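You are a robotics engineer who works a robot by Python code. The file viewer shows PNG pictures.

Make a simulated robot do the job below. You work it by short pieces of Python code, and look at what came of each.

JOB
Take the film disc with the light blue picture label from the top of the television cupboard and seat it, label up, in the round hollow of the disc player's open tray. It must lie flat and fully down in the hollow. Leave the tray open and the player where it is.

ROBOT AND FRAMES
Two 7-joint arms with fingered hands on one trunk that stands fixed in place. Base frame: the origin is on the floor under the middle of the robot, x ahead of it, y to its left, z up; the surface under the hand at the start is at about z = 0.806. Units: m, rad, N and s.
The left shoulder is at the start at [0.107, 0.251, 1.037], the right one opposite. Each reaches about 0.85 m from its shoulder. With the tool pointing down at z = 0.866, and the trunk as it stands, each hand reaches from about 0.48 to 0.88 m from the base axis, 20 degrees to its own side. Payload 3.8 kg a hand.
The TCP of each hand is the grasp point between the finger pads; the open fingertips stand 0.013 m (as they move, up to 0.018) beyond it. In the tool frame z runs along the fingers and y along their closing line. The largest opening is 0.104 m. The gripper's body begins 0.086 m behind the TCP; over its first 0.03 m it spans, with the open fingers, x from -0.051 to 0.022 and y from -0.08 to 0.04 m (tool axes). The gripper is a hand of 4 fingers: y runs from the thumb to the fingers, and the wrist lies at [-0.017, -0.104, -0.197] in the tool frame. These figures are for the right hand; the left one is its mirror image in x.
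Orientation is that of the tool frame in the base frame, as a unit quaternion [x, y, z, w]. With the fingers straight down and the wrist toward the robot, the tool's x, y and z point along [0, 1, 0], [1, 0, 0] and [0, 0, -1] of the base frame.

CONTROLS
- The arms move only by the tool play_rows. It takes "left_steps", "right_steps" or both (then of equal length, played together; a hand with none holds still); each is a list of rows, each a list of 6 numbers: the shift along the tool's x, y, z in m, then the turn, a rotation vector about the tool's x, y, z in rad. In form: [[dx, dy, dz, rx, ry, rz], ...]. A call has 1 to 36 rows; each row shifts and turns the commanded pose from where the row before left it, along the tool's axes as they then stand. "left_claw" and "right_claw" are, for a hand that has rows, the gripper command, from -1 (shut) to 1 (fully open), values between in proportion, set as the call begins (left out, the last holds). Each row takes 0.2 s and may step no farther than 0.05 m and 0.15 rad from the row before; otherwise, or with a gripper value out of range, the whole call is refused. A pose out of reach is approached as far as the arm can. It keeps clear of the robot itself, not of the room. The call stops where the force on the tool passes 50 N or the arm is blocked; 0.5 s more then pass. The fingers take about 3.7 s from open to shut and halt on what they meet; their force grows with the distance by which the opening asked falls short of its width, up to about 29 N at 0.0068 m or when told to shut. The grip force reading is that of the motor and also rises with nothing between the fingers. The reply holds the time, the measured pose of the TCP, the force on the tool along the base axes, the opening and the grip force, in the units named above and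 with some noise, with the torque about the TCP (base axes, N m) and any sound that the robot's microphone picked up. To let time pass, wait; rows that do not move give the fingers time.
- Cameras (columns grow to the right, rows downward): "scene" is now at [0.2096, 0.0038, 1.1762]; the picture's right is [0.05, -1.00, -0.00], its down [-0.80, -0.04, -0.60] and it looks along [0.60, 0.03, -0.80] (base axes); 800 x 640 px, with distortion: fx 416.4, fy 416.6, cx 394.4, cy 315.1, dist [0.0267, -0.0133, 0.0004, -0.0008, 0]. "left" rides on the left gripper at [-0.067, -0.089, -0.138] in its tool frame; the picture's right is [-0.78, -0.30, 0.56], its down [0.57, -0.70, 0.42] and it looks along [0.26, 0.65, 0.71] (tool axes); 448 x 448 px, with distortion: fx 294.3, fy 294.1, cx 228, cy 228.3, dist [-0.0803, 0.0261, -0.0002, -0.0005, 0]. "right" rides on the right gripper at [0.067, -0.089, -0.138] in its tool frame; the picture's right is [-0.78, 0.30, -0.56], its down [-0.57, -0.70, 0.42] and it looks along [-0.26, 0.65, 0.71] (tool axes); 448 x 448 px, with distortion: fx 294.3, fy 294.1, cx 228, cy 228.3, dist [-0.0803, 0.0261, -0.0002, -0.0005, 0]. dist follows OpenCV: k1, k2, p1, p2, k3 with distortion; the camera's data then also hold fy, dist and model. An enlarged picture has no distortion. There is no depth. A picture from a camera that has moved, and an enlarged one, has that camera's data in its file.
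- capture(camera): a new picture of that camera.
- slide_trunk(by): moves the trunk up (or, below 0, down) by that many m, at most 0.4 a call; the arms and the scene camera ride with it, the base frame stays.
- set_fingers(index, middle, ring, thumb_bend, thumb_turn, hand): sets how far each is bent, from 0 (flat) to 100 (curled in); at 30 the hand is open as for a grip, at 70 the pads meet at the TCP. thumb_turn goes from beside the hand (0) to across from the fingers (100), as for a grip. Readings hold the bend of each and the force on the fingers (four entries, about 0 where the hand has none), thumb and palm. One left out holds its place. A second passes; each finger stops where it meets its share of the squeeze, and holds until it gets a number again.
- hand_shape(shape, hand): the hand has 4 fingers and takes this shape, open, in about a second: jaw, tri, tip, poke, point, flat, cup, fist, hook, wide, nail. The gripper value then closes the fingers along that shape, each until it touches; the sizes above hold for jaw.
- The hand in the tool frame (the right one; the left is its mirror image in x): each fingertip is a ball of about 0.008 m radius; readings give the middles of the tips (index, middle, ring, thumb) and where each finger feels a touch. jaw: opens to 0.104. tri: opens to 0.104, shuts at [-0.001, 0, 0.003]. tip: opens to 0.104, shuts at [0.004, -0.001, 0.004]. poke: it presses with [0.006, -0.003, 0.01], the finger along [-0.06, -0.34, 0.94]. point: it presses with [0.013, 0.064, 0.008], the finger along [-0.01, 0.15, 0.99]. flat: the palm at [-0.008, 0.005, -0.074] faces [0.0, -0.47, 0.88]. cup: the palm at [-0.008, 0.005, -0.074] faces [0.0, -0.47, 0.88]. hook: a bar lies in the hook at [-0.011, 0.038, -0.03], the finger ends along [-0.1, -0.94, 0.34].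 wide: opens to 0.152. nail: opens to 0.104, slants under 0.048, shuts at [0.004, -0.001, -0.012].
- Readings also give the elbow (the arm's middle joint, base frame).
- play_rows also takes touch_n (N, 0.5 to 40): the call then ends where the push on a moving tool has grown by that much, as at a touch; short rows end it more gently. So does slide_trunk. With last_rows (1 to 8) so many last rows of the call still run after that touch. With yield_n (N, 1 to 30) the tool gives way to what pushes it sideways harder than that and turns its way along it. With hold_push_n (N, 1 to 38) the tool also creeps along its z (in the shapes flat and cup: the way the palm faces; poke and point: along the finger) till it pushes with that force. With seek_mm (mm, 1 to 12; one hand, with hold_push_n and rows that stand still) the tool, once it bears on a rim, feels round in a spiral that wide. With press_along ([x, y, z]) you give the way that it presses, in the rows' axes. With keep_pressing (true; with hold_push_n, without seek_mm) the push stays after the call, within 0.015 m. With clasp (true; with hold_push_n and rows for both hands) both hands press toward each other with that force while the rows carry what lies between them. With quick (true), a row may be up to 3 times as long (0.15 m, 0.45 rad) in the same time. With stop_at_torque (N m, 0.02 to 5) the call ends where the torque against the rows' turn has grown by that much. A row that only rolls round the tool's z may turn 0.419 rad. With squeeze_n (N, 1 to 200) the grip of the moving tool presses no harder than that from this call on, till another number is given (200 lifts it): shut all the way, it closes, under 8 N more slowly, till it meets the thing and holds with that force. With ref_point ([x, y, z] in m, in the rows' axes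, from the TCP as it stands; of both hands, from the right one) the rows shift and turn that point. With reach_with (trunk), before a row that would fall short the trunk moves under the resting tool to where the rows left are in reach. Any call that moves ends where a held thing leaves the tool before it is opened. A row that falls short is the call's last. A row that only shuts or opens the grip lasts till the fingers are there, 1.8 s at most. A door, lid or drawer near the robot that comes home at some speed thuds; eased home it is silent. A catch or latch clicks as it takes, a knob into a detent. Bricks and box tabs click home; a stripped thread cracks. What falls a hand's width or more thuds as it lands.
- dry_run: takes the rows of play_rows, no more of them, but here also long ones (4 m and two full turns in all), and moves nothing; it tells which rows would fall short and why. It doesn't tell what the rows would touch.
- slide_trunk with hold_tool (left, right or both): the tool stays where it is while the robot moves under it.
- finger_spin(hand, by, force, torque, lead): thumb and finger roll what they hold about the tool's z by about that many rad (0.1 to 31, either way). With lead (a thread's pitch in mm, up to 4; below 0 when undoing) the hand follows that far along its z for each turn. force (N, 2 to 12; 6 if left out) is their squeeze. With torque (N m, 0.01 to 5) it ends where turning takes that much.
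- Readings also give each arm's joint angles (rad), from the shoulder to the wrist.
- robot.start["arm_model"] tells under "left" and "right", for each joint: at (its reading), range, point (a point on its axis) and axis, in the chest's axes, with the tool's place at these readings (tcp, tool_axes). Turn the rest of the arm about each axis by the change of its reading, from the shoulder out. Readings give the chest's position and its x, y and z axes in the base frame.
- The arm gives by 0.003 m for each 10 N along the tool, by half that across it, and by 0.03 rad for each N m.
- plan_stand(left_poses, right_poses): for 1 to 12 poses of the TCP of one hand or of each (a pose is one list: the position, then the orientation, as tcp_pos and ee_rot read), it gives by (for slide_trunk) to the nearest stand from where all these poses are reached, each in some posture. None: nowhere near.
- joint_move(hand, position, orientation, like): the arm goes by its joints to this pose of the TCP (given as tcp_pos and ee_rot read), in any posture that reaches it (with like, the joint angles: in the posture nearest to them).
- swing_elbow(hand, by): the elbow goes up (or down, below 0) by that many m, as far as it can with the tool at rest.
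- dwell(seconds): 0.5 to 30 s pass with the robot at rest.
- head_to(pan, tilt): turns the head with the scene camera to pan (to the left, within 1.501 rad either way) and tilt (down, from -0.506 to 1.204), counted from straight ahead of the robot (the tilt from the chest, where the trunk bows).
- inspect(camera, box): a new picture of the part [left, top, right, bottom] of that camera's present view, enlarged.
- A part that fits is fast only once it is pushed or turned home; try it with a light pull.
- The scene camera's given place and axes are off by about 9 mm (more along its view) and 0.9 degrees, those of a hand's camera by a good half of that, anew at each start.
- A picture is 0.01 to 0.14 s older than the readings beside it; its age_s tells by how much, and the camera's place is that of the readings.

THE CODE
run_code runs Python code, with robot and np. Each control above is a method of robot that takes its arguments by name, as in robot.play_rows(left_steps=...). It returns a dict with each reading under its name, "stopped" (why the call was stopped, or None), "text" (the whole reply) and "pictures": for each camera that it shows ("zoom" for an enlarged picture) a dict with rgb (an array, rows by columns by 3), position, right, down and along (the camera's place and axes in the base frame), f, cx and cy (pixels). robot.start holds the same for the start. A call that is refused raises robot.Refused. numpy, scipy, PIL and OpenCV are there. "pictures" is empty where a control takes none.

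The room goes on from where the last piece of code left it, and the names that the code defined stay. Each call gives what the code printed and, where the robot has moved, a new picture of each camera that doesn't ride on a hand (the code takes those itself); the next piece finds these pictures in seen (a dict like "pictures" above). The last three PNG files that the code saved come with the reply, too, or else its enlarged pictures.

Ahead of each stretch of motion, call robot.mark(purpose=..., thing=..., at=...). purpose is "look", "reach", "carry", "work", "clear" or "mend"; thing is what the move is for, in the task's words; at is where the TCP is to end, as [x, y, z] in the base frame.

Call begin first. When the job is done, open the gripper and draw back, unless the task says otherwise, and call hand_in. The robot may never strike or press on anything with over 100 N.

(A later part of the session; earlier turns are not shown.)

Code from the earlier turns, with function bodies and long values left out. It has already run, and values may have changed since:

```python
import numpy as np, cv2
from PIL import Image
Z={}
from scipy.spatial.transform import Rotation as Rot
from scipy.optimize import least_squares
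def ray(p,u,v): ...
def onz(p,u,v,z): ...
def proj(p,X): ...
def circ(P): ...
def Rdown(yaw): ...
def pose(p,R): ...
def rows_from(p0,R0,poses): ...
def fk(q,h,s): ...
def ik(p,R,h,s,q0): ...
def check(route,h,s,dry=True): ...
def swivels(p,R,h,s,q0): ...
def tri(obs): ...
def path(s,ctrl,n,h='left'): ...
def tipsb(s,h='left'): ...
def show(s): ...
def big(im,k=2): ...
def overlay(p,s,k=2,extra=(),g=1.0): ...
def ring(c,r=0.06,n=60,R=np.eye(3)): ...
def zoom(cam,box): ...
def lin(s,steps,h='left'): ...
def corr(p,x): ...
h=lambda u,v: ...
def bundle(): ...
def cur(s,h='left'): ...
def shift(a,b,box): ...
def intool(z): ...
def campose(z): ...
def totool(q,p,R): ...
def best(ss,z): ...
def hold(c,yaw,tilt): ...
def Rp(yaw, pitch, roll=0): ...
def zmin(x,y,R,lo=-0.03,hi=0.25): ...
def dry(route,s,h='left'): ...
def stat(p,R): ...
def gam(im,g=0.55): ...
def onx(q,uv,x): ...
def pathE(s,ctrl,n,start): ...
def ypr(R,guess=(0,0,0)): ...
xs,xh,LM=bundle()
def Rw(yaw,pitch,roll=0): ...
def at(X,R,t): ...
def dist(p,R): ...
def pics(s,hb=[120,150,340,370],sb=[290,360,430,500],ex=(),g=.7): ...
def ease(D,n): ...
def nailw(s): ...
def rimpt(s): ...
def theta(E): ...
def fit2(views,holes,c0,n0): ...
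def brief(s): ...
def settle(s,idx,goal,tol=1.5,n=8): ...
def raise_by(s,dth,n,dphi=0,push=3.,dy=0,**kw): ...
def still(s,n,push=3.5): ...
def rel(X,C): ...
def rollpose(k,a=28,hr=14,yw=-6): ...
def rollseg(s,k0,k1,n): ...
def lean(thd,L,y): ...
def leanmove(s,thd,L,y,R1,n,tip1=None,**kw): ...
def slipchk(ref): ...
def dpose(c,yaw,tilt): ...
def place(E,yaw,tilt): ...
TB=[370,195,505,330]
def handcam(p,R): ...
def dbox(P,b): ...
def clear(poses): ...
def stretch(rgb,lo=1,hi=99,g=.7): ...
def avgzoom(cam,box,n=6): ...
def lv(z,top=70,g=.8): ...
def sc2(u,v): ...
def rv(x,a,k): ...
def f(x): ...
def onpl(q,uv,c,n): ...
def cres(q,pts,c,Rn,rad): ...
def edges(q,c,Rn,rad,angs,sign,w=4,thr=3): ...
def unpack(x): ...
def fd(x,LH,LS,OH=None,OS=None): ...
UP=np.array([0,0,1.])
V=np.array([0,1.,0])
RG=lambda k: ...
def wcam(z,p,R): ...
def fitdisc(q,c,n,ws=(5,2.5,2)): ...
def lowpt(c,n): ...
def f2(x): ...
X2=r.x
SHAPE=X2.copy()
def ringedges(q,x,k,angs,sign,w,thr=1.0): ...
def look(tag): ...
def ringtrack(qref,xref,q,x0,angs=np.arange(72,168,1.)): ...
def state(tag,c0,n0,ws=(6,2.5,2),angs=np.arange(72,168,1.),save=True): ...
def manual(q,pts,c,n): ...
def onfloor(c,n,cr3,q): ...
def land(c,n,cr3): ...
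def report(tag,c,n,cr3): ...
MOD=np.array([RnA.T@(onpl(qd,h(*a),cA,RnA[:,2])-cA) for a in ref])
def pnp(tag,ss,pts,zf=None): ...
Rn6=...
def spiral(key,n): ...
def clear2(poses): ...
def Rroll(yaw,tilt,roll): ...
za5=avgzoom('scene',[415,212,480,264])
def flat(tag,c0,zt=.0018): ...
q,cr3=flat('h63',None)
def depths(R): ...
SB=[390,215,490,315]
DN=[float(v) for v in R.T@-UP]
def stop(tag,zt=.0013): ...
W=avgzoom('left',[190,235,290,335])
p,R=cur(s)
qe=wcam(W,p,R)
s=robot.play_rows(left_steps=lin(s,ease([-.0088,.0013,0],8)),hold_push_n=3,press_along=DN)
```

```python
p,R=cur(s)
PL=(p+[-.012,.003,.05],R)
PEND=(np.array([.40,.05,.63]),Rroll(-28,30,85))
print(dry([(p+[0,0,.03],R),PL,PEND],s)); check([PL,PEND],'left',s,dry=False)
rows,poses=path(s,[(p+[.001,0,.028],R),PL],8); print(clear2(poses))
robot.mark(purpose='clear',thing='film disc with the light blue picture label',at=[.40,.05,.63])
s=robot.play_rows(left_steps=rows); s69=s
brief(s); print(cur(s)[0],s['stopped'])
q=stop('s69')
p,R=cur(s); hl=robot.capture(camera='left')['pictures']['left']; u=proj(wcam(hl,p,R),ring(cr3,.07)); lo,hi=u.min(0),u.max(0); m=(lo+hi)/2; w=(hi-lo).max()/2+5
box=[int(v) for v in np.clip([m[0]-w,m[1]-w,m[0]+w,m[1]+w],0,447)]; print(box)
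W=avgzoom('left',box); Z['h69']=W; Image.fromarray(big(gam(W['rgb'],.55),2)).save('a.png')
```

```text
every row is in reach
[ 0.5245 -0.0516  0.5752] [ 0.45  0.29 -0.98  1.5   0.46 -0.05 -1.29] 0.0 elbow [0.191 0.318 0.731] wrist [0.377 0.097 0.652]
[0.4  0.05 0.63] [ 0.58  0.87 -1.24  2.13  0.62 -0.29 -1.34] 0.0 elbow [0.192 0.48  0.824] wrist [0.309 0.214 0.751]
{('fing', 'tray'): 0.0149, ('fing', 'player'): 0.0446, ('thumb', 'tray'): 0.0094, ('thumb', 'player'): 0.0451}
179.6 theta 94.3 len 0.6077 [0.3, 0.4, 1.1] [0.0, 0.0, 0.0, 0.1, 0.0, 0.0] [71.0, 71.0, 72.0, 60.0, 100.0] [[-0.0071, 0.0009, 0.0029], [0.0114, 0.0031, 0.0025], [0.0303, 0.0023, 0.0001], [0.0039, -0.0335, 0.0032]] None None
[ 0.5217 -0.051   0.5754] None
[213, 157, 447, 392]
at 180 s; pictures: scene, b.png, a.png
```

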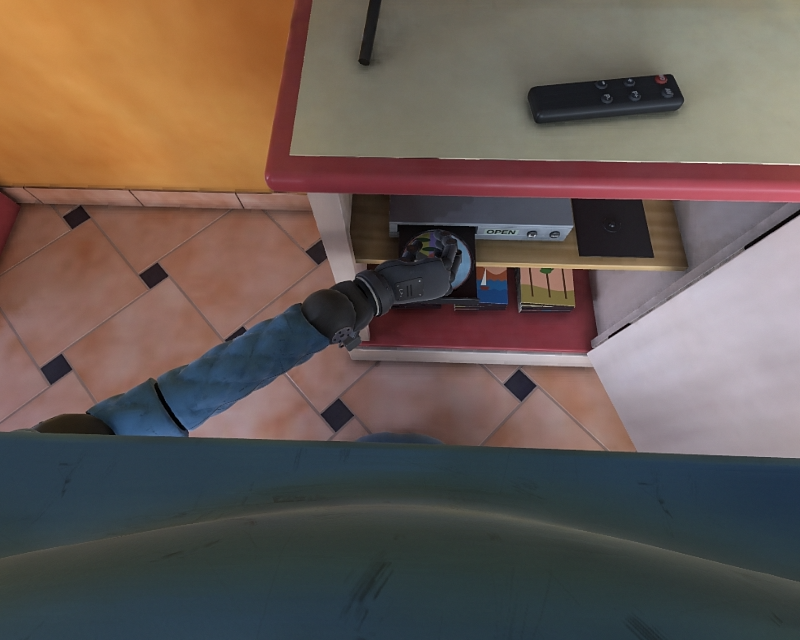

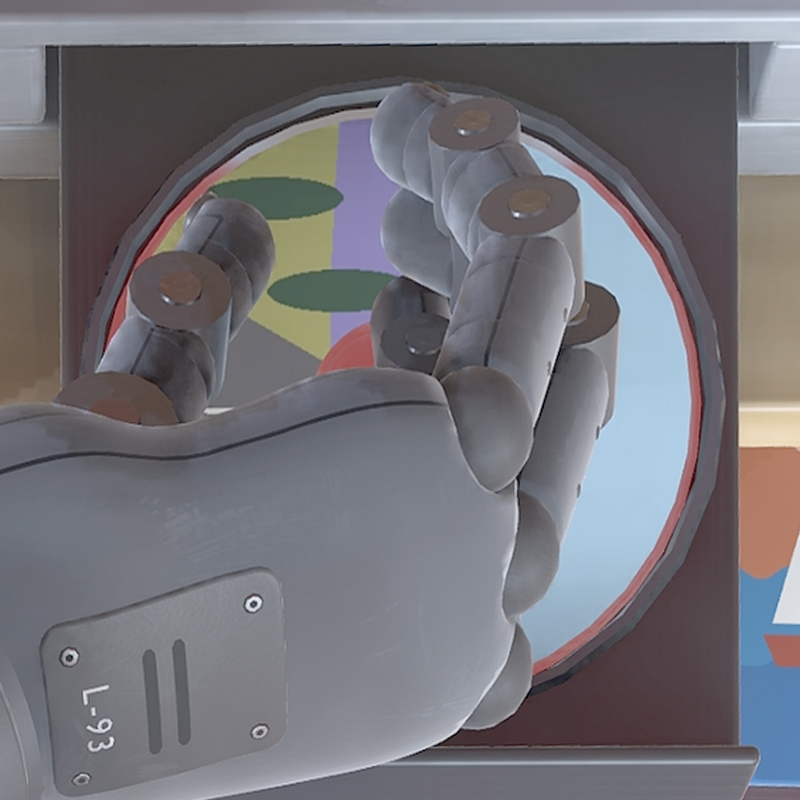

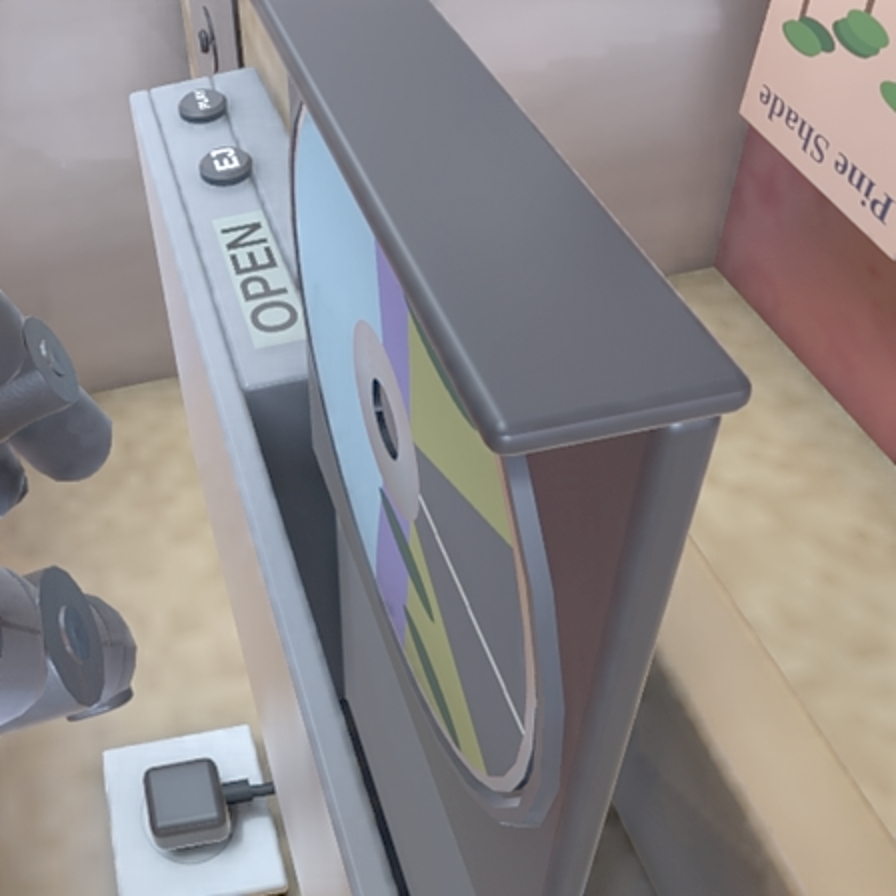

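```python
g1=avgzoom('left',[310,260,400,350]); g2=avgzoom('left',[305,305,385,385]); g3=avgzoom('left',[255,175,345,265])
Z['g69']=(g1,g2,g3)
for z,nm in((g1,'a'),(g2,'b'),(g3,'c')): Image.fromarray(big(gam(z['rgb'],.55),2)).save(nm+'.png')
```

```text
at 180 s; pictures: a.png, b.png, c.png
```

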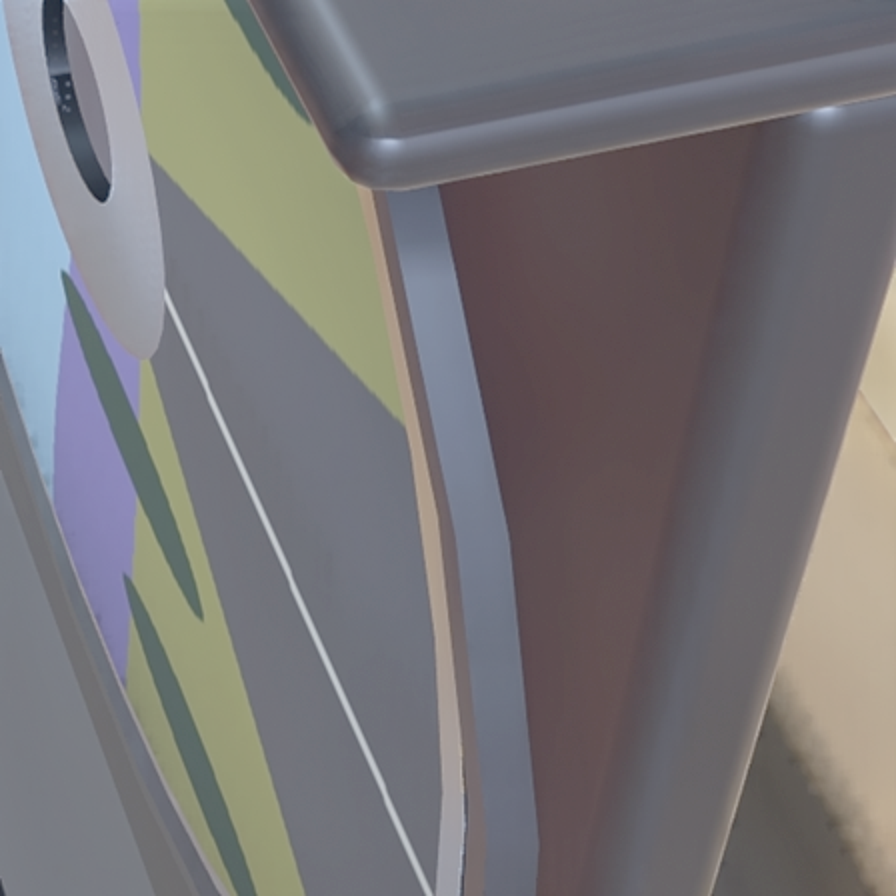

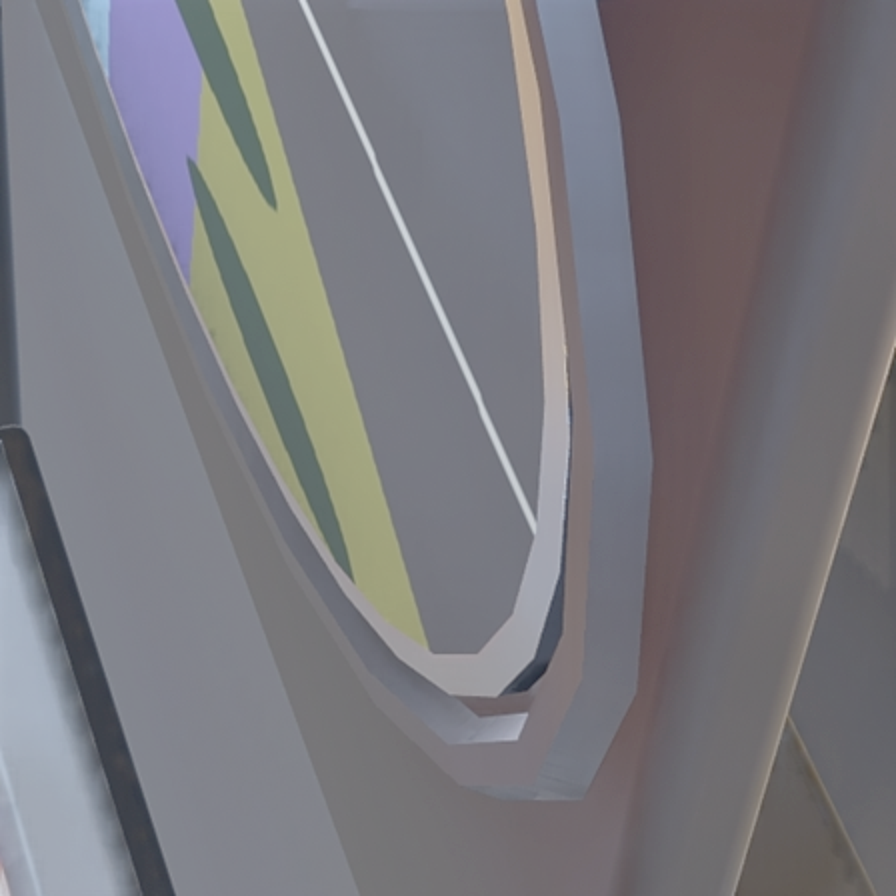

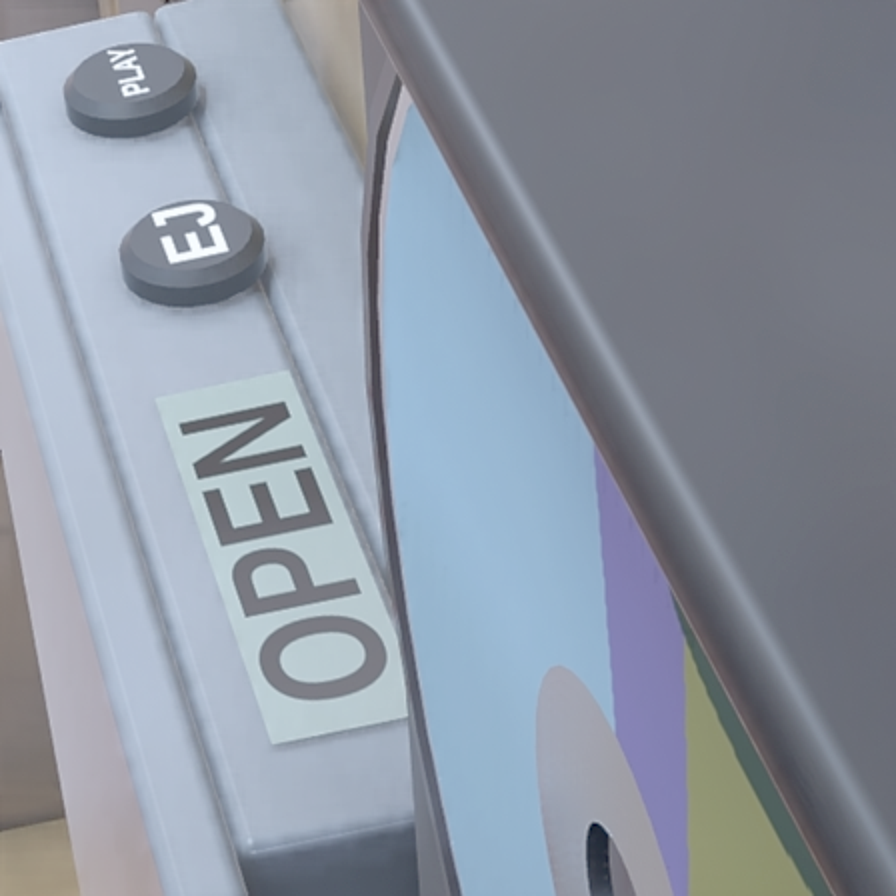

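```python
p,R=cur(s); G1,G2,G3=[wcam(z,p,R) for z in Z['g69']]; qS=corr(corr(Z['s69'],xs),np.r_[0,0,0,X2[9:11],0])
x0=np.r_[cr3,SHAPE[3:9]]
print({a:np.round((proj(G2,rv(x0,a,'ob'))[0]+.5)*2-.5).tolist() for a in range(45,150,15)})
cand=[(621,115),(652,463),(637,692),(584,798)]
a0=min(range(90,165,15),key=lambda a:np.std([proj(G2,rv(x0,a-15*i,'ob'))[0]-h(*u) for i,u in enumerate(cand)],axis=0).sum()); print(a0)
og=[(a0-15*i,'ob',h(*u)) for i,u in enumerate(cand)]+[(a0-15*i,'ot',h(*u)) for i,u in enumerate([(560,122),(593,450),(582,678),(535,785)])]+[(a0-30-15*i,'it',h(*u)) for i,u in enumerate([(563,632),(520,741),(449,743)])]+[(a0-60,'ib',h(478,716))]
fg=[(G1,1,(165,290)),(G1,4,(405,427)),(G1,7,(63,270)),(G1,6,(201,620)),(G1,8,(124,571)),(G1,3,(125,685)),(G1,9,(310,122)),(G2,0,(537,535)),(G2,5,(430,650)),(G2,2,(108,70))]
def fromtop(u,v): return proj(qS,[X2[0]+.08-v*.0002,X2[1]+.08-u*.0002,X2[2]+.0013])[0]
fs=[(6,fromtop(268,291)),(8,fromtop(343,198)),(3,fromtop(338,121))]
rs=[(0,'ot',fromtop(401,76)),(-90,'ob',fromtop(727,400)),(15,'it',fromtop(320,97)),(15,'ot',fromtop(317,86)),(-30,'it',fromtop(558,128)),(-60,'ot',fromtop(682,236))]
e3=[h(*u) for u in[(400,150),(387,220),(385,350),(391,500),(407,650),(432,790)]]; it3=[h(*u) for u in[(374,220),(371,350),(377,480)]]
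Rb=Rot.align_vectors([UP],[Rn6[:,2]])[0].as_matrix()@Rn6
def g(x,LSx):
    r=[]; Rn=Rot.from_rotvec(x[12:15]).as_matrix()@Rb; c=x[9:12]; qa=corr(qS,np.r_[0,0,0,x[15:17],0])
    E=lambda q,X,uv:list((proj(q,X)[0]-uv)/q['f']*((X-q['position'])@q['along'])*1000)
    for a,k,uv in og: r+=E(G2,rv(x,a,k),uv)
    for a,k,uv in rs: r+=E(qa,rv(x,a,k),uv)
    for q,i,u in fg: r+=E(q,c+Rn@MOD[i],h(*u))
    for i,uv in fs: r+=E(qa,c+Rn@MOD[i],uv)
    r+=list(cres(G3,e3,c,Rn,.058))+list(cres(G3,it3,x[:3]+[0,0,x[8]],np.eye(3),x[4]+x[5]-.0003))
    if LSx is not None: r+=list(cres(qa,LSx,c,Rn,.0599))
    return np.array(r)
x=np.r_[x0,cr3+[-.001,0,.0012],1e-3,1e-3,1e-3,1e-3,1e-3]; LSx=None
for it in range(2):
    r=least_squares(g,x,args=(LSx,),x_scale=.001,loss='soft_l1',f_scale=.2); x=r.x; Rn=Rot.from_rotvec(x[12:15]).as_matrix()@Rb
    LSx=edges(corr(qS,np.r_[0,0,0,x[15:17],0]),x[9:12],np.eye(3),.0599,list(range(-150,-28,4))+list(range(8,80,4)),-1,w=2.5,thr=2)
print('ring',np.round(x[:9],5),'rms',np.std(r.fun)); print('disc top centre rel. hollow floor centre (mm)',np.round((x[9:12]-x[:3])*1000,2),'tilt deg',np.degrees(np.arccos(Rn[2,2])),Rn[:,2])
```

```text
{45: [417.0, 715.0], 60: [507.0, 797.0], 75: [586.0, 796.0], 90: [641.0, 686.0], 105: [657.0, 454.0], 120: [624.0, 112.0], 135: [541.0, -294.0]}
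120
ring [ 0.5399 -0.0578  0.5113 -0.0008  0.0614  0.001   0.0021  0.001   0.0019] rms 0.2426753691100413
disc top centre rel. hollow floor centre (mm) [-1.62  0.19  1.73] tilt deg 0.1761709989573443 [-0.0009  0.003   1.    ]
at 180 s; pictures: none, as the robot has not moved
```

```python
def rect(z,x0=.085,x1=.015,y0=.05,y1=-.05,d=.000125,zt=.0013):
    q=corr(corr(z,xs),np.r_[0,0,0,X2[9:11],0]); XX,YY=np.meshgrid(np.arange(x0,x1,-d),np.arange(y0,y1,-d),indexing='ij')
    u=proj(q,np.c_[XX.ravel()+X2[0],YY.ravel()+X2[1],np.full(XX.size,X2[2]+zt)]).reshape(*XX.shape,2).astype(np.float32)
    return cv2.remap(gam(z['rgb'],.5),u[...,0],u[...,1],cv2.INTER_CUBIC)
A_=rect(Z['59'][2],x1=.045); B_=rect(za5,x1=.045); C_=rect(Z['s65'],x1=.045)
Image.fromarray(np.vstack([A_,B_,C_])).save('a.png')
Image.fromarray(np.vstack([rect(Z['s68'],x0=.075,x1=.03),rect(Z['s69'],x0=.075,x1=.03)])).save('b.png')
g4=avgzoom('left',[280,230,350,300]); Image.fromarray(big(gam(g4['rgb'],.55),2)).save('c.png'); G4=wcam(g4,p,R); d_=cr3-G4['position']; print('mm per 2x px',np.linalg.norm(d_)/G4['f']*500,'elev',np.degrees(np.arcsin(-d_[2]/np.linalg.norm(d_))))
```

```text
mm per 2x px 0.054830669781156256 elev 12.228208865092757
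at 180 s; pictures: a.png, b.png, c.png
```

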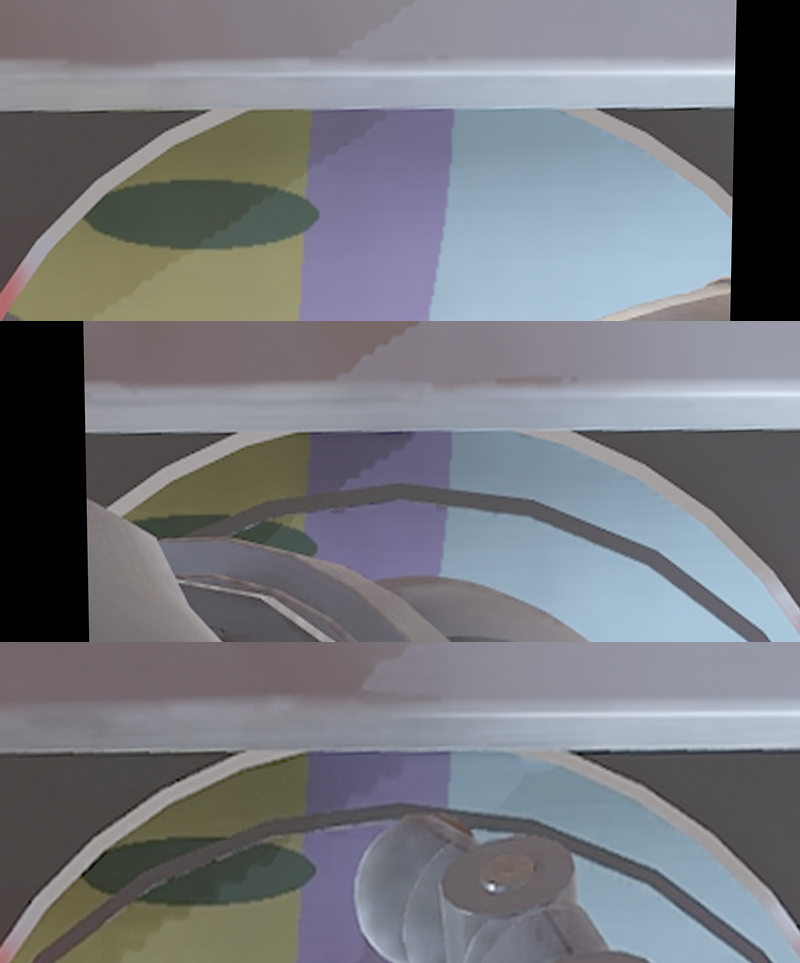

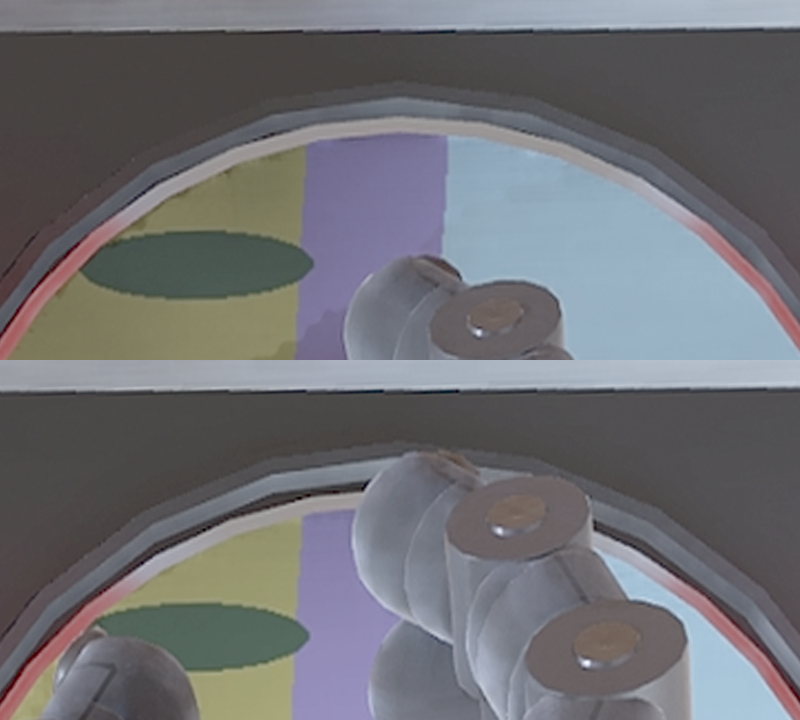

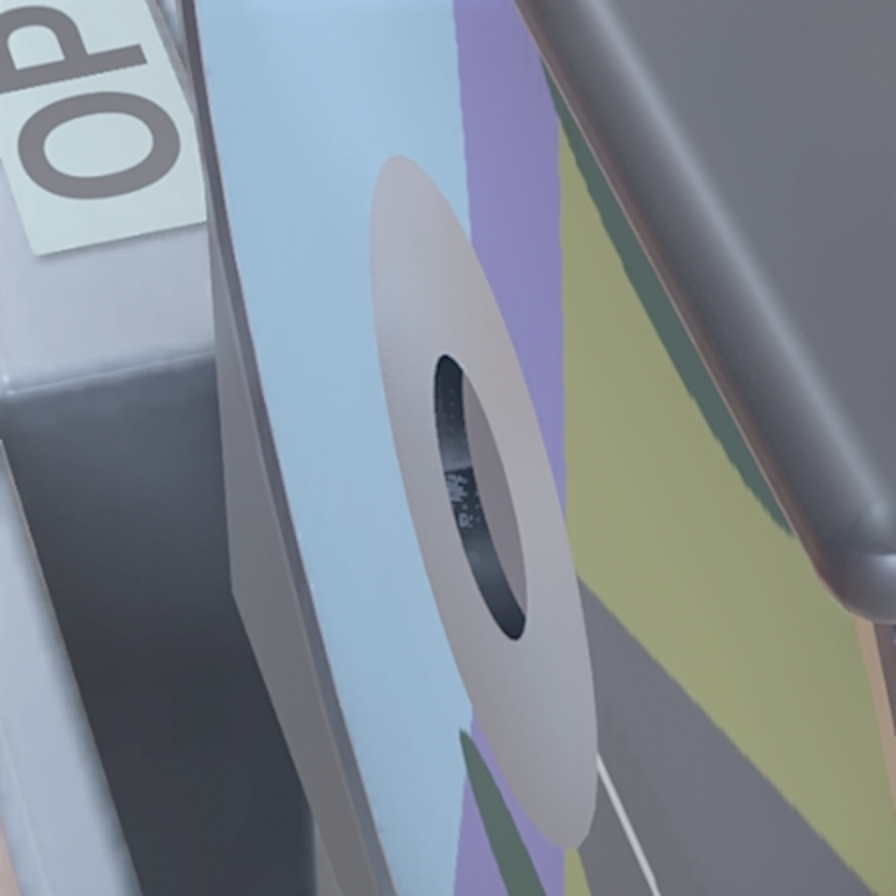

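```python
p,R=cur(s); PEND=(np.array([.40,.05,.63]),R)
rows,poses=path(s,[(p+[-.06,.02,.04],R),PEND],14); cl=clear2(poses); d=robot.dry_run(left_steps=rows)['text']; print(cl,d)
assert d.startswith('every row') and min(list(cl.values())+[1])>.02
robot.mark(purpose='clear',thing='film disc with the light blue picture label',at=[.40,.05,.63])
s=robot.play_rows(left_steps=rows,left_claw=1); s70=s
brief(s); print(cur(s)[0],s['stopped'],s['left_finger_gap'],s['left_shape'])
qF=stop('s70'); zt=avgzoom('scene',TB); Z['s70t']=zt
Image.fromarray(np.hstack([gam(Z['tray20']['rgb'],.55),gam(zt['rgb'],.55)])).save('a.png')
```

```text
{('fing', 'tray'): 0.0543, ('thumb', 'tray'): 0.051} every row is in reach
left fingertips at the last pose, as now bent (base frame): [[0.4, 0.048, 0.622], [0.408, 0.048, 0.638], [0.414, 0.051, 0.656], [0.411, 0.082, 0.625]]
182.9 theta 80.8 len 0.678 [0.6, -0.5, 0.7] [0.0, 0.0, 0.1, 0.0, 0.0, 0.1] [14.0, 16.0, 13.0, 0.0, 96.0] [[-0.0148, 0.0821, -0.0141], [0.0113, 0.0838, -0.0134], [0.0372, 0.0828, -0.0176], [-0.0004, -0.0838, -0.0141]] None None
[0.4002 0.0504 0.6271] None 0.1515 wide
at 183 s; pictures: scene, b.png, a.png
```

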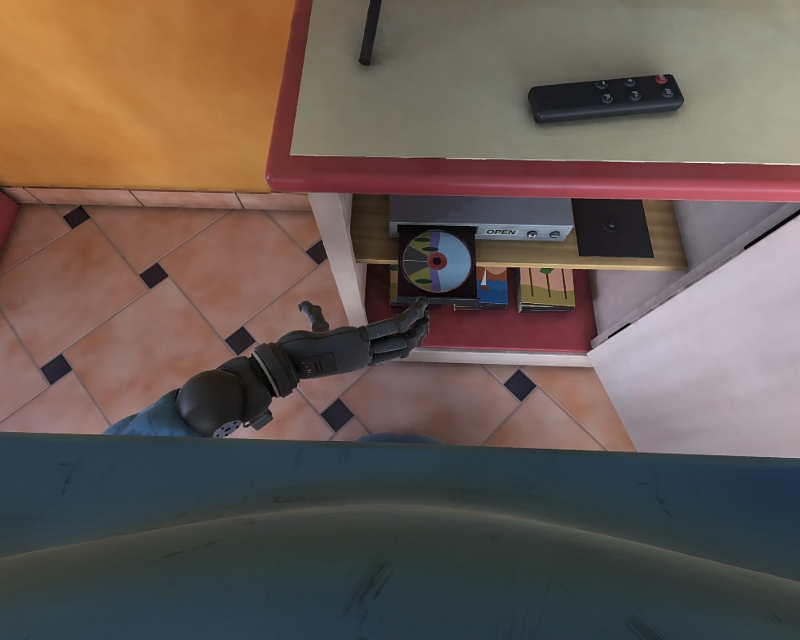

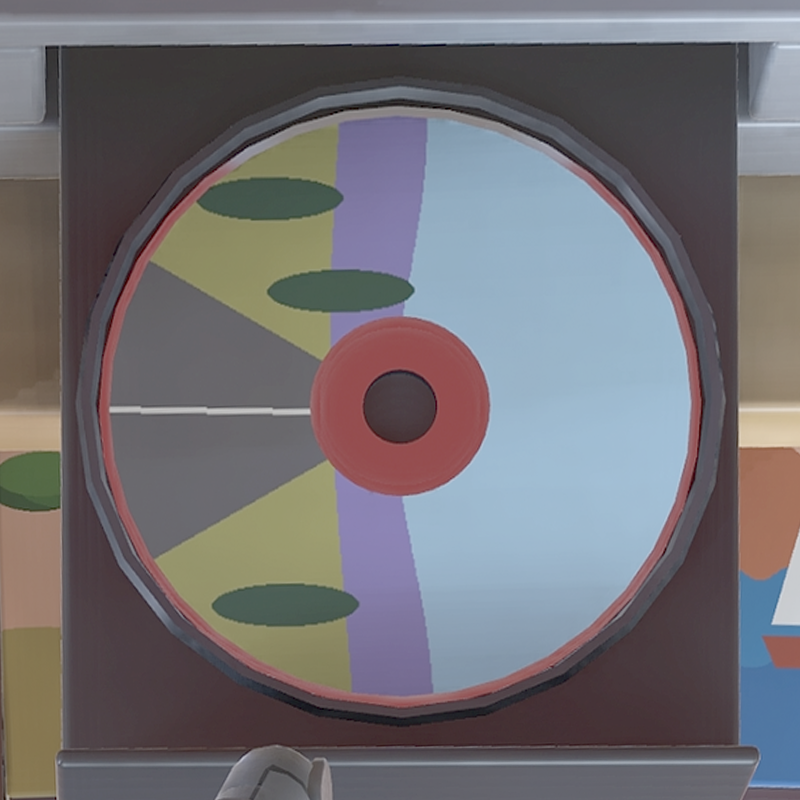

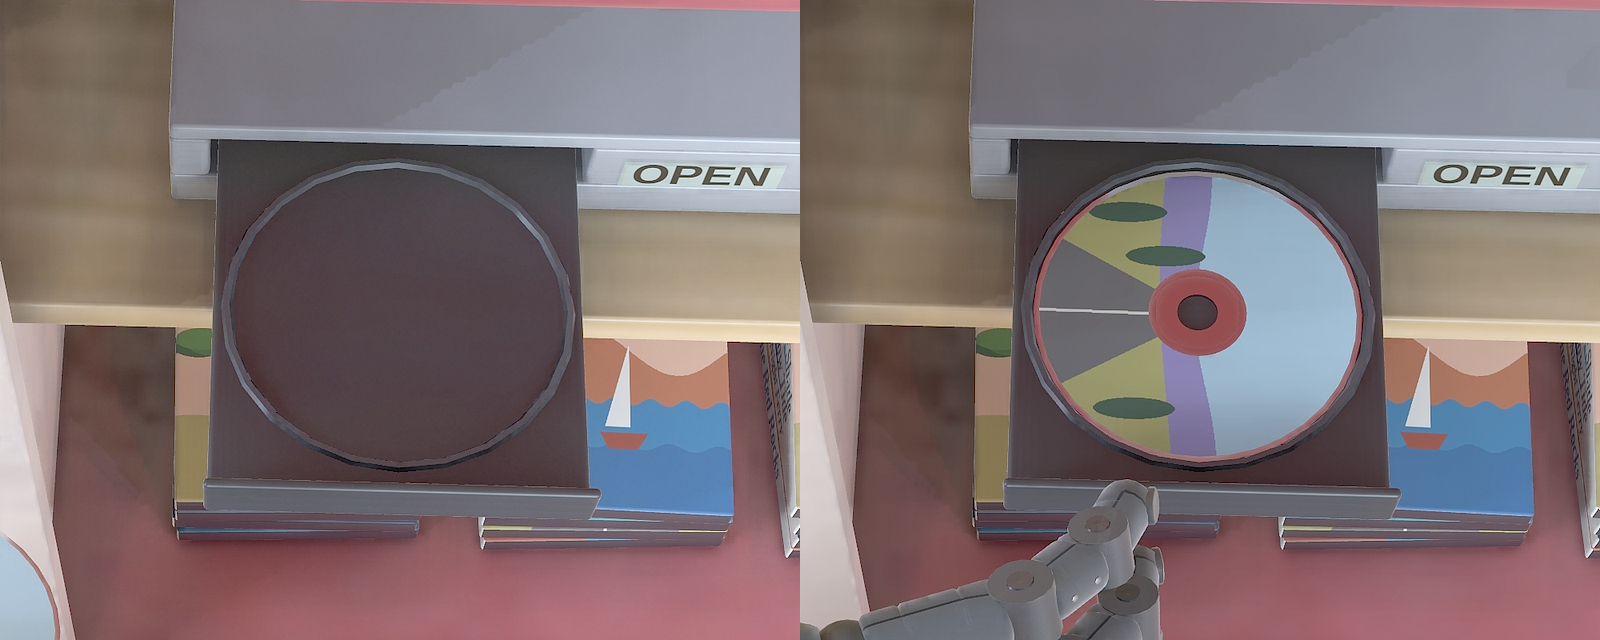

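```python
zn=avgzoom('scene',[404,258,472,312]); Image.fromarray(big(lv(zn,130,.6)[200:520,:],2)).save('a.png')
qF=corr(corr(Z['s70'],xs),np.r_[0,0,0,X2[9:11],0]); cz=X2[2]+.0016; c=np.r_[X2[0]-.0012,X2[1],cz]
for it in range(2):
    pts=edges(qF,c,np.eye(3),.0075,list(range(100,261,6)),1,w=3,thr=1); P_=np.array([onz(qF,*u,cz) for u in pts])[:,:2]
    qr=dict(qF); qr['rgbf']=(qF['rgbf'][...,:1]-qF['rgbf'][...,1:2]); pts=edges(qr,c,np.eye(3),.018,np.arange(0,360,5),-1,w=3,thr=1); Q_=np.array([onz(qF,*u,cz) for u in pts])[:,:2]
    r=least_squares(lambda y:np.linalg.norm(Q_-y[:2],axis=1)*1000-y[2],np.r_[c[:2],18],x_scale=[.001,.001,1]); c[:2]=r.x[:2]
print('hub',r.x,np.std(r.fun))
xt=np.r_[X2[:4],.0615,.001,.002,.001,.00173]
for it in range(3):
    ob=[('it',ringedges(qF,xt,'it',range(-60,60,15),-1,2,.5)),('ib',ringedges(qF,xt,'ib',range(-45,45,15),1,2,.5)),('ob',ringedges(qF,xt,'ob',range(150,225,15),1,2,.5)),('ot',ringedges(qF,xt,'ot',range(150,225,15),-1,2,.5)),('ob',ringedges(qF,xt,'ob',range(105,135,15),-1,2,.5)),('ot',ringedges(qF,xt,'ot',range(105,135,15),1,2,.5))]
    def gg(y):
        r=[]
        for k,l in ob:
            for a,u in l:
                X=onz(qF,*u,xt[2]+(xt[8] if k[1]=='t' else 0)); an=np.radians(a+7.5)+xt[3]
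                r.append(((X[:2]-y[:2])@[np.cos(an),np.sin(an)]-y[2]*{'ib':.0615,'it':.0625,'ot':.0645,'ob':.0655}[k]*np.cos(np.radians(7.5)))*1000)
        return np.array(r)
    r=least_squares(gg,np.r_[xt[:2],1],x_scale=.001,loss='soft_l1',f_scale=.1); xt[:2]=r.x[:2]
print('ring',r.x,np.std(r.fun),[len(l) for k,l in ob]); print('offset mm',(c[:2]-xt[:2])*1000)
p,R=cur(s); hl=robot.capture(camera='left')['pictures']['left']; u=proj(wcam(hl,p,R),ring(cr3,.07)); lo,hi=u.min(0),u.max(0); m=(lo+hi)/2; w=(hi-lo).max()/2+3
box=[int(v) for v in np.clip([m[0]-w,m[1]-w,m[0]+w,m[1]+w],0,447)]; W=avgzoom('left',box); Z['h70']=W; Image.fromarray(big(gam(W['rgb'],.55),2)).save('b.png')
```

```text
hub [ 0.5386 -0.0563 17.9587] 0.035861354490318076
ring [ 0.5403 -0.0566  0.994 ] 0.10428165944904094 [32, 24, 18, 18, 8, 8]
offset mm [-1.6822  0.2193]
at 183 s; pictures: a.png, b.png
```

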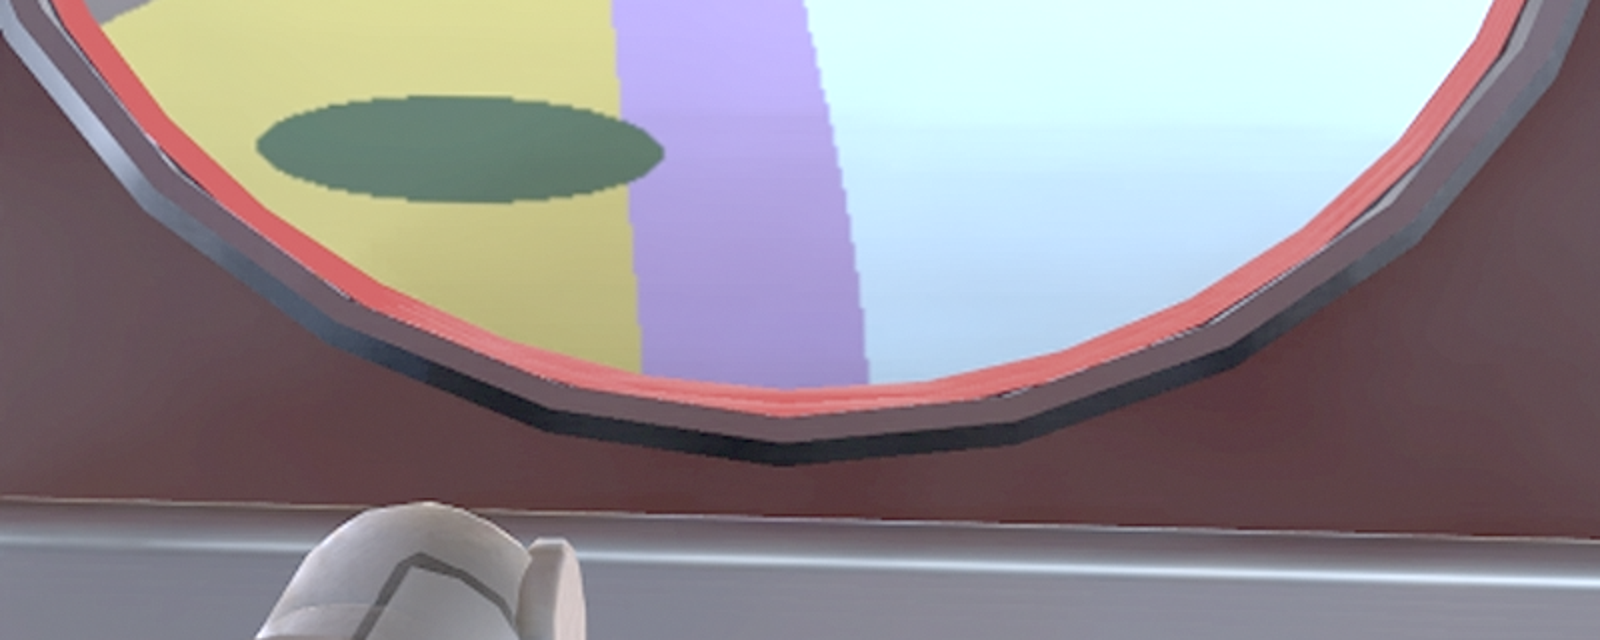

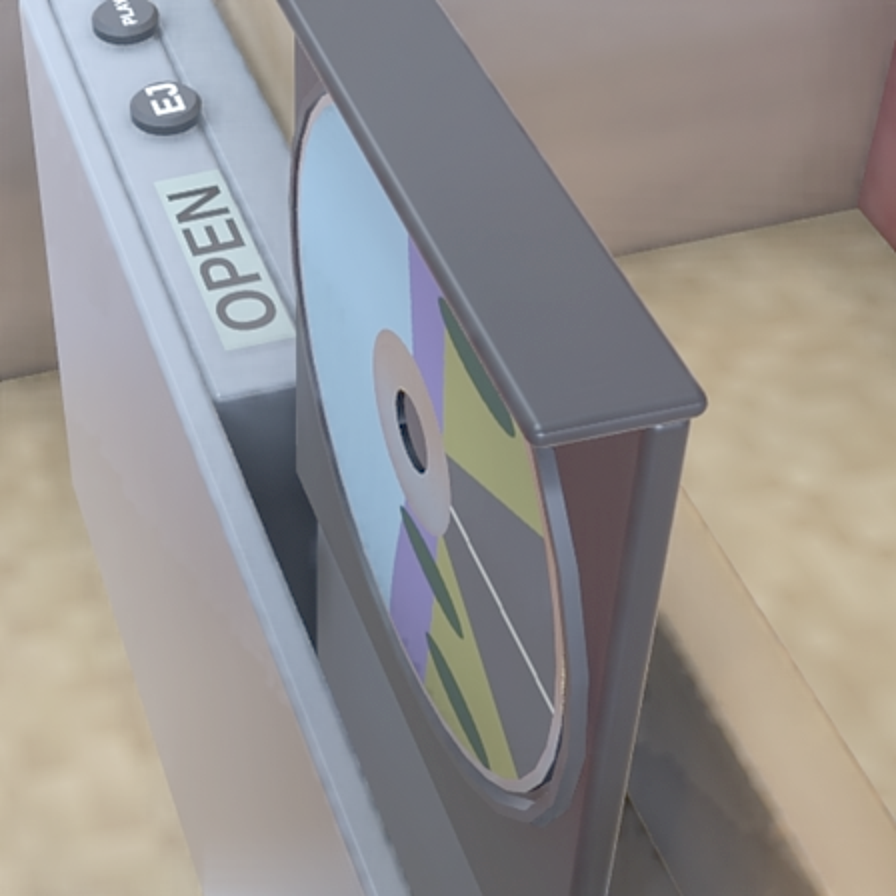

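```python
HUB0=c.copy(); RING0=xt[:2].copy()
p,R=cur(s); TI2=np.array([-.008,.0155,.004]); R5=Rroll(-15,25,94)
hole=np.array([.5380,-.0567,.5122])
P5=at(hole+[-.001,0,.007+.008],R5,TI2)
rows,poses=path(s,[(P5[0]+[-.045,.02,.075],R5),(P5[0]+[-.002,0,.04],R5),P5],20); cl=clear2(poses); d=robot.dry_run(left_steps=rows)['text']; print(cl,d.split('\n')[0])
assert d.startswith('every row') and min(cl.values())>.012
robot.mark(purpose='mend',thing='film disc with the light blue picture label',at=[float(v) for v in np.round(P5[0]+[.004,0,-.008],3)])
s=robot.play_rows(left_steps=rows,left_claw=-.8); s71=s
brief(s); print(cur(s)[0],P5[0],s['stopped'],tipsb(s))
q=stop('s71'); top=Z['s71top'].copy(); t=tipsb(s)[0]
for X,col in((t,(255,255,0)),(np.r_[t[:2],.5135],(0,255,0))):
    Y=onz(q,*proj(q,X)[0],X2[2]+.0013); cv2.circle(top,(int(round((X2[1]+.08-Y[1])/.0002)),int(round((X2[0]+.08-Y[0])/.0002))),38,col,1)
Image.fromarray(top).save('b.png')
W=avgzoom('left',[160,205,310,355]); Image.fromarray(overlay(wcam(W,*cur(s)),s,g=.55)).save('a.png')
```

```text
{('fing', 'tray'): 0.0202, ('fing', 'player'): 0.0415, ('thumb', 'tray'): 0.024, ('thumb', 'stile'): 0.0467, ('thumb', 'player'): 0.0395} every row is in reach
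187.2 theta 96.5 len 0.573 [0.4, -0.8, 0.0] [0.0, 0.1, 0.1, 0.1, 0.1, 0.1] [64.0, 65.0, 64.0, 64.0, 100.0] [[-0.0078, 0.0153, 0.0037], [0.0105, 0.0148, 0.0031], [0.0301, 0.0158, -0.0001], [-0.0005, -0.0158, 0.0025]] None None
[ 0.5427 -0.0413  0.5372] [ 0.5405 -0.041   0.5351] None [[ 0.5391 -0.0568  0.5297]
 [ 0.5466 -0.0568  0.5464]
 [ 0.5519 -0.0576  0.5656]
 [ 0.5482 -0.0265  0.5346]]
at 187 s; pictures: scene, b.png, a.png
```

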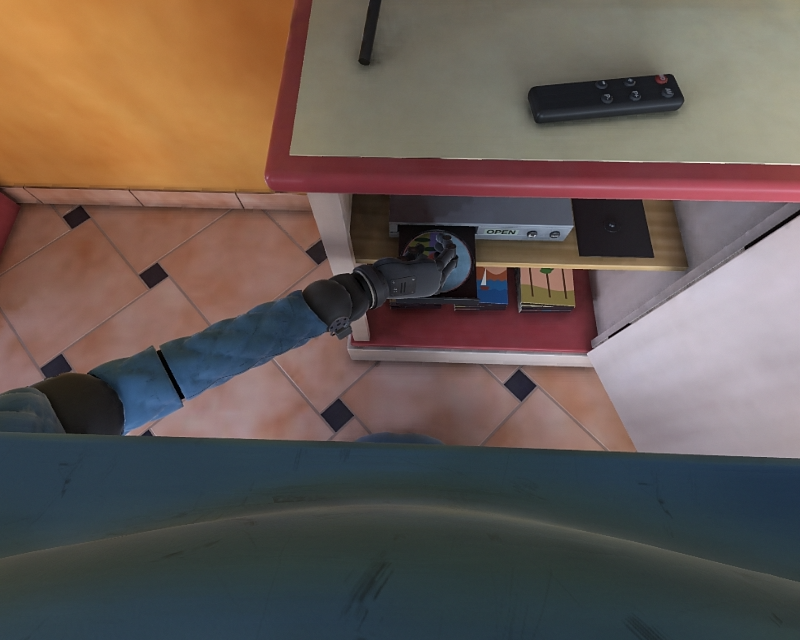

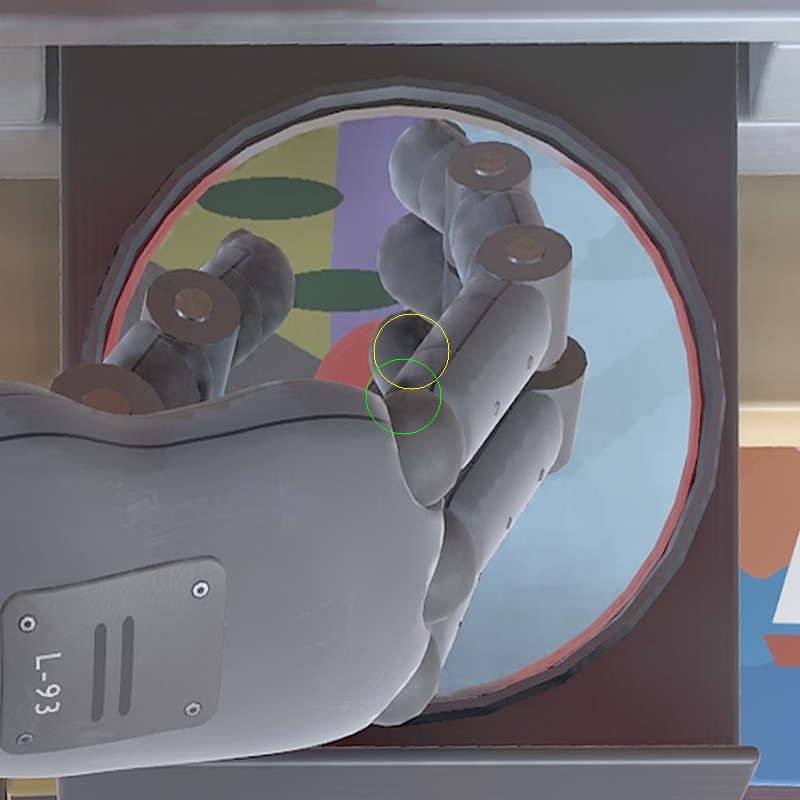

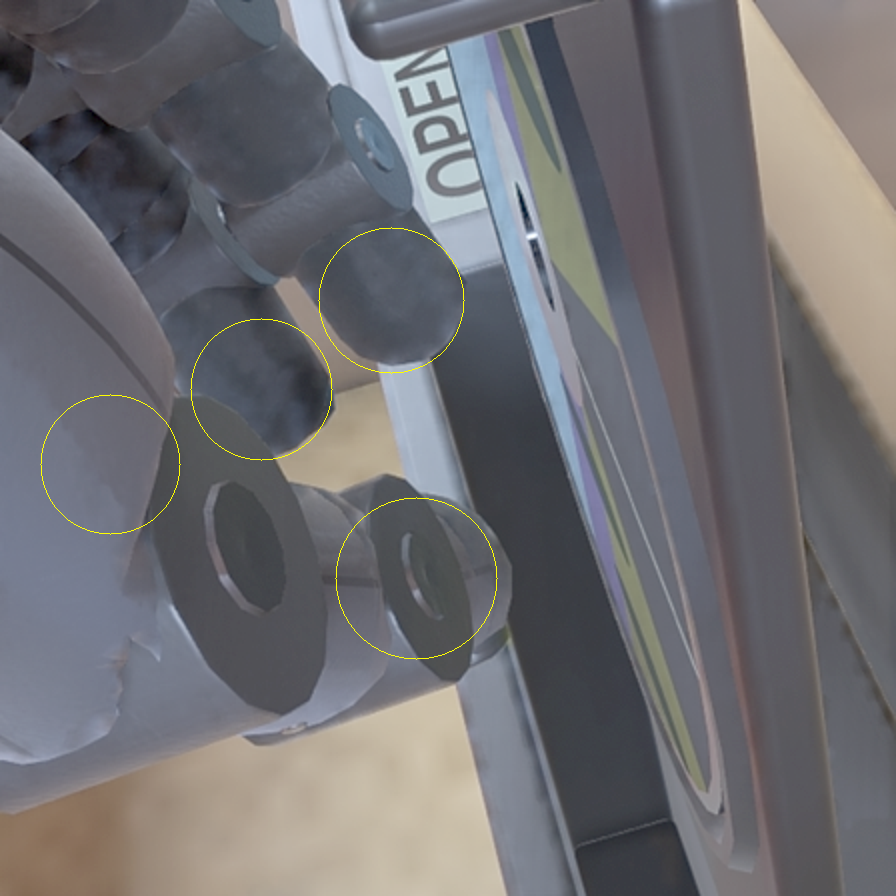

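```python
def tshift(ref,new,box,m=14):
    x0,y0,x1,y1=box
    def pr(a):
        a=np.log(a.astype(np.float32).mean(2)+8); a=cv2.GaussianBlur(a,(0,0),1.2); return np.hypot(cv2.Sobel(a,cv2.CV_32F,1,0),cv2.Sobel(a,cv2.CV_32F,0,1))
    r=cv2.matchTemplate(pr(new)[y0-m:y1+m,x0-m:x1+m],pr(ref)[y0:y1,x0:x1],cv2.TM_CCOEFF_NORMED); j,i=np.unravel_index(np.argmax(r[1:-1,1:-1]),(2*m-1,2*m-1)); j+=1;i+=1
    f=lambda a,b,c:.5*(a-c)/(a-2*b+c); du=i-m+f(*r[j,i-1:i+2]); dv=j-m+f(*r[j-1:j+2,i]); return np.array([-dv,-du])*.2,r[j,i]
def offs(tag):
    stop(tag); a,ca=tshift(Z['s70top'],Z[tag+'top'],(225,170,352,228)); b,cb=tshift(Z['s70top'],Z[tag+'top'],(660,720,775,780)); pl,cp=tshift(Z['s70top'],Z[tag+'top'],(20,25,110,125))
    o=np.array([-1.68,.22])+a-b; print('disc moved',np.round(a,2),round(float(ca),2),'tray',np.round(b,2),round(float(cb),2),'player',np.round(pl,2),'offset mm',np.round(o,2)); return o
offs('s71')
p,R=cur(s); DN=[float(v) for v in R.T@-UP]
s=robot.play_rows(left_steps=lin(s,[[-.0012,0,-.002],[-.001,0,-.001],[0,0,0],[0,0,0],[0,0,0]]),hold_push_n=2,press_along=DN); s72=s
brief(s); print(tipsb(s)[0]); o=offs('s72')
if s['left_finger forces'][0]>.7 and max(s['left_finger forces'][1:])<.6 and o[0]<-1:
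    s=robot.play_rows(left_steps=lin(s,ease([.0025,0,0],4)),hold_push_n=2,press_along=DN); s73=s
    brief(s); print(tipsb(s)[0]); o=offs('s73')
W=avgzoom('left',[160,205,310,355]); Image.fromarray(big(gam(W['rgb'],.55),2)).save('a.png')
```

```text
disc moved [ 0.08 -0.04] 0.97 tray [ 0.04 -0.03] 0.97 player [ 0.07 -0.02] offset mm [-1.65  0.21]
188.7 theta 96.4 len 0.5653 [0.1, 0.3, -0.8] [0.0, 0.0, 0.0, 0.0, 0.0, 0.1] [64.0, 65.0, 64.0, 64.0, 100.0] [[-0.0078, 0.0153, 0.0037], [0.0105, 0.0148, 0.0031], [0.0301, 0.0158, -0.0001], [-0.0005, -0.0158, 0.0025]] None None
[ 0.5371 -0.0558  0.5222]
disc moved [0.09 0.04] 0.96 tray [0.06 0.06] 0.95 player [0.08 0.04] offset mm [-1.66  0.2 ]
at 189 s; pictures: scene, b.png, a.png
```

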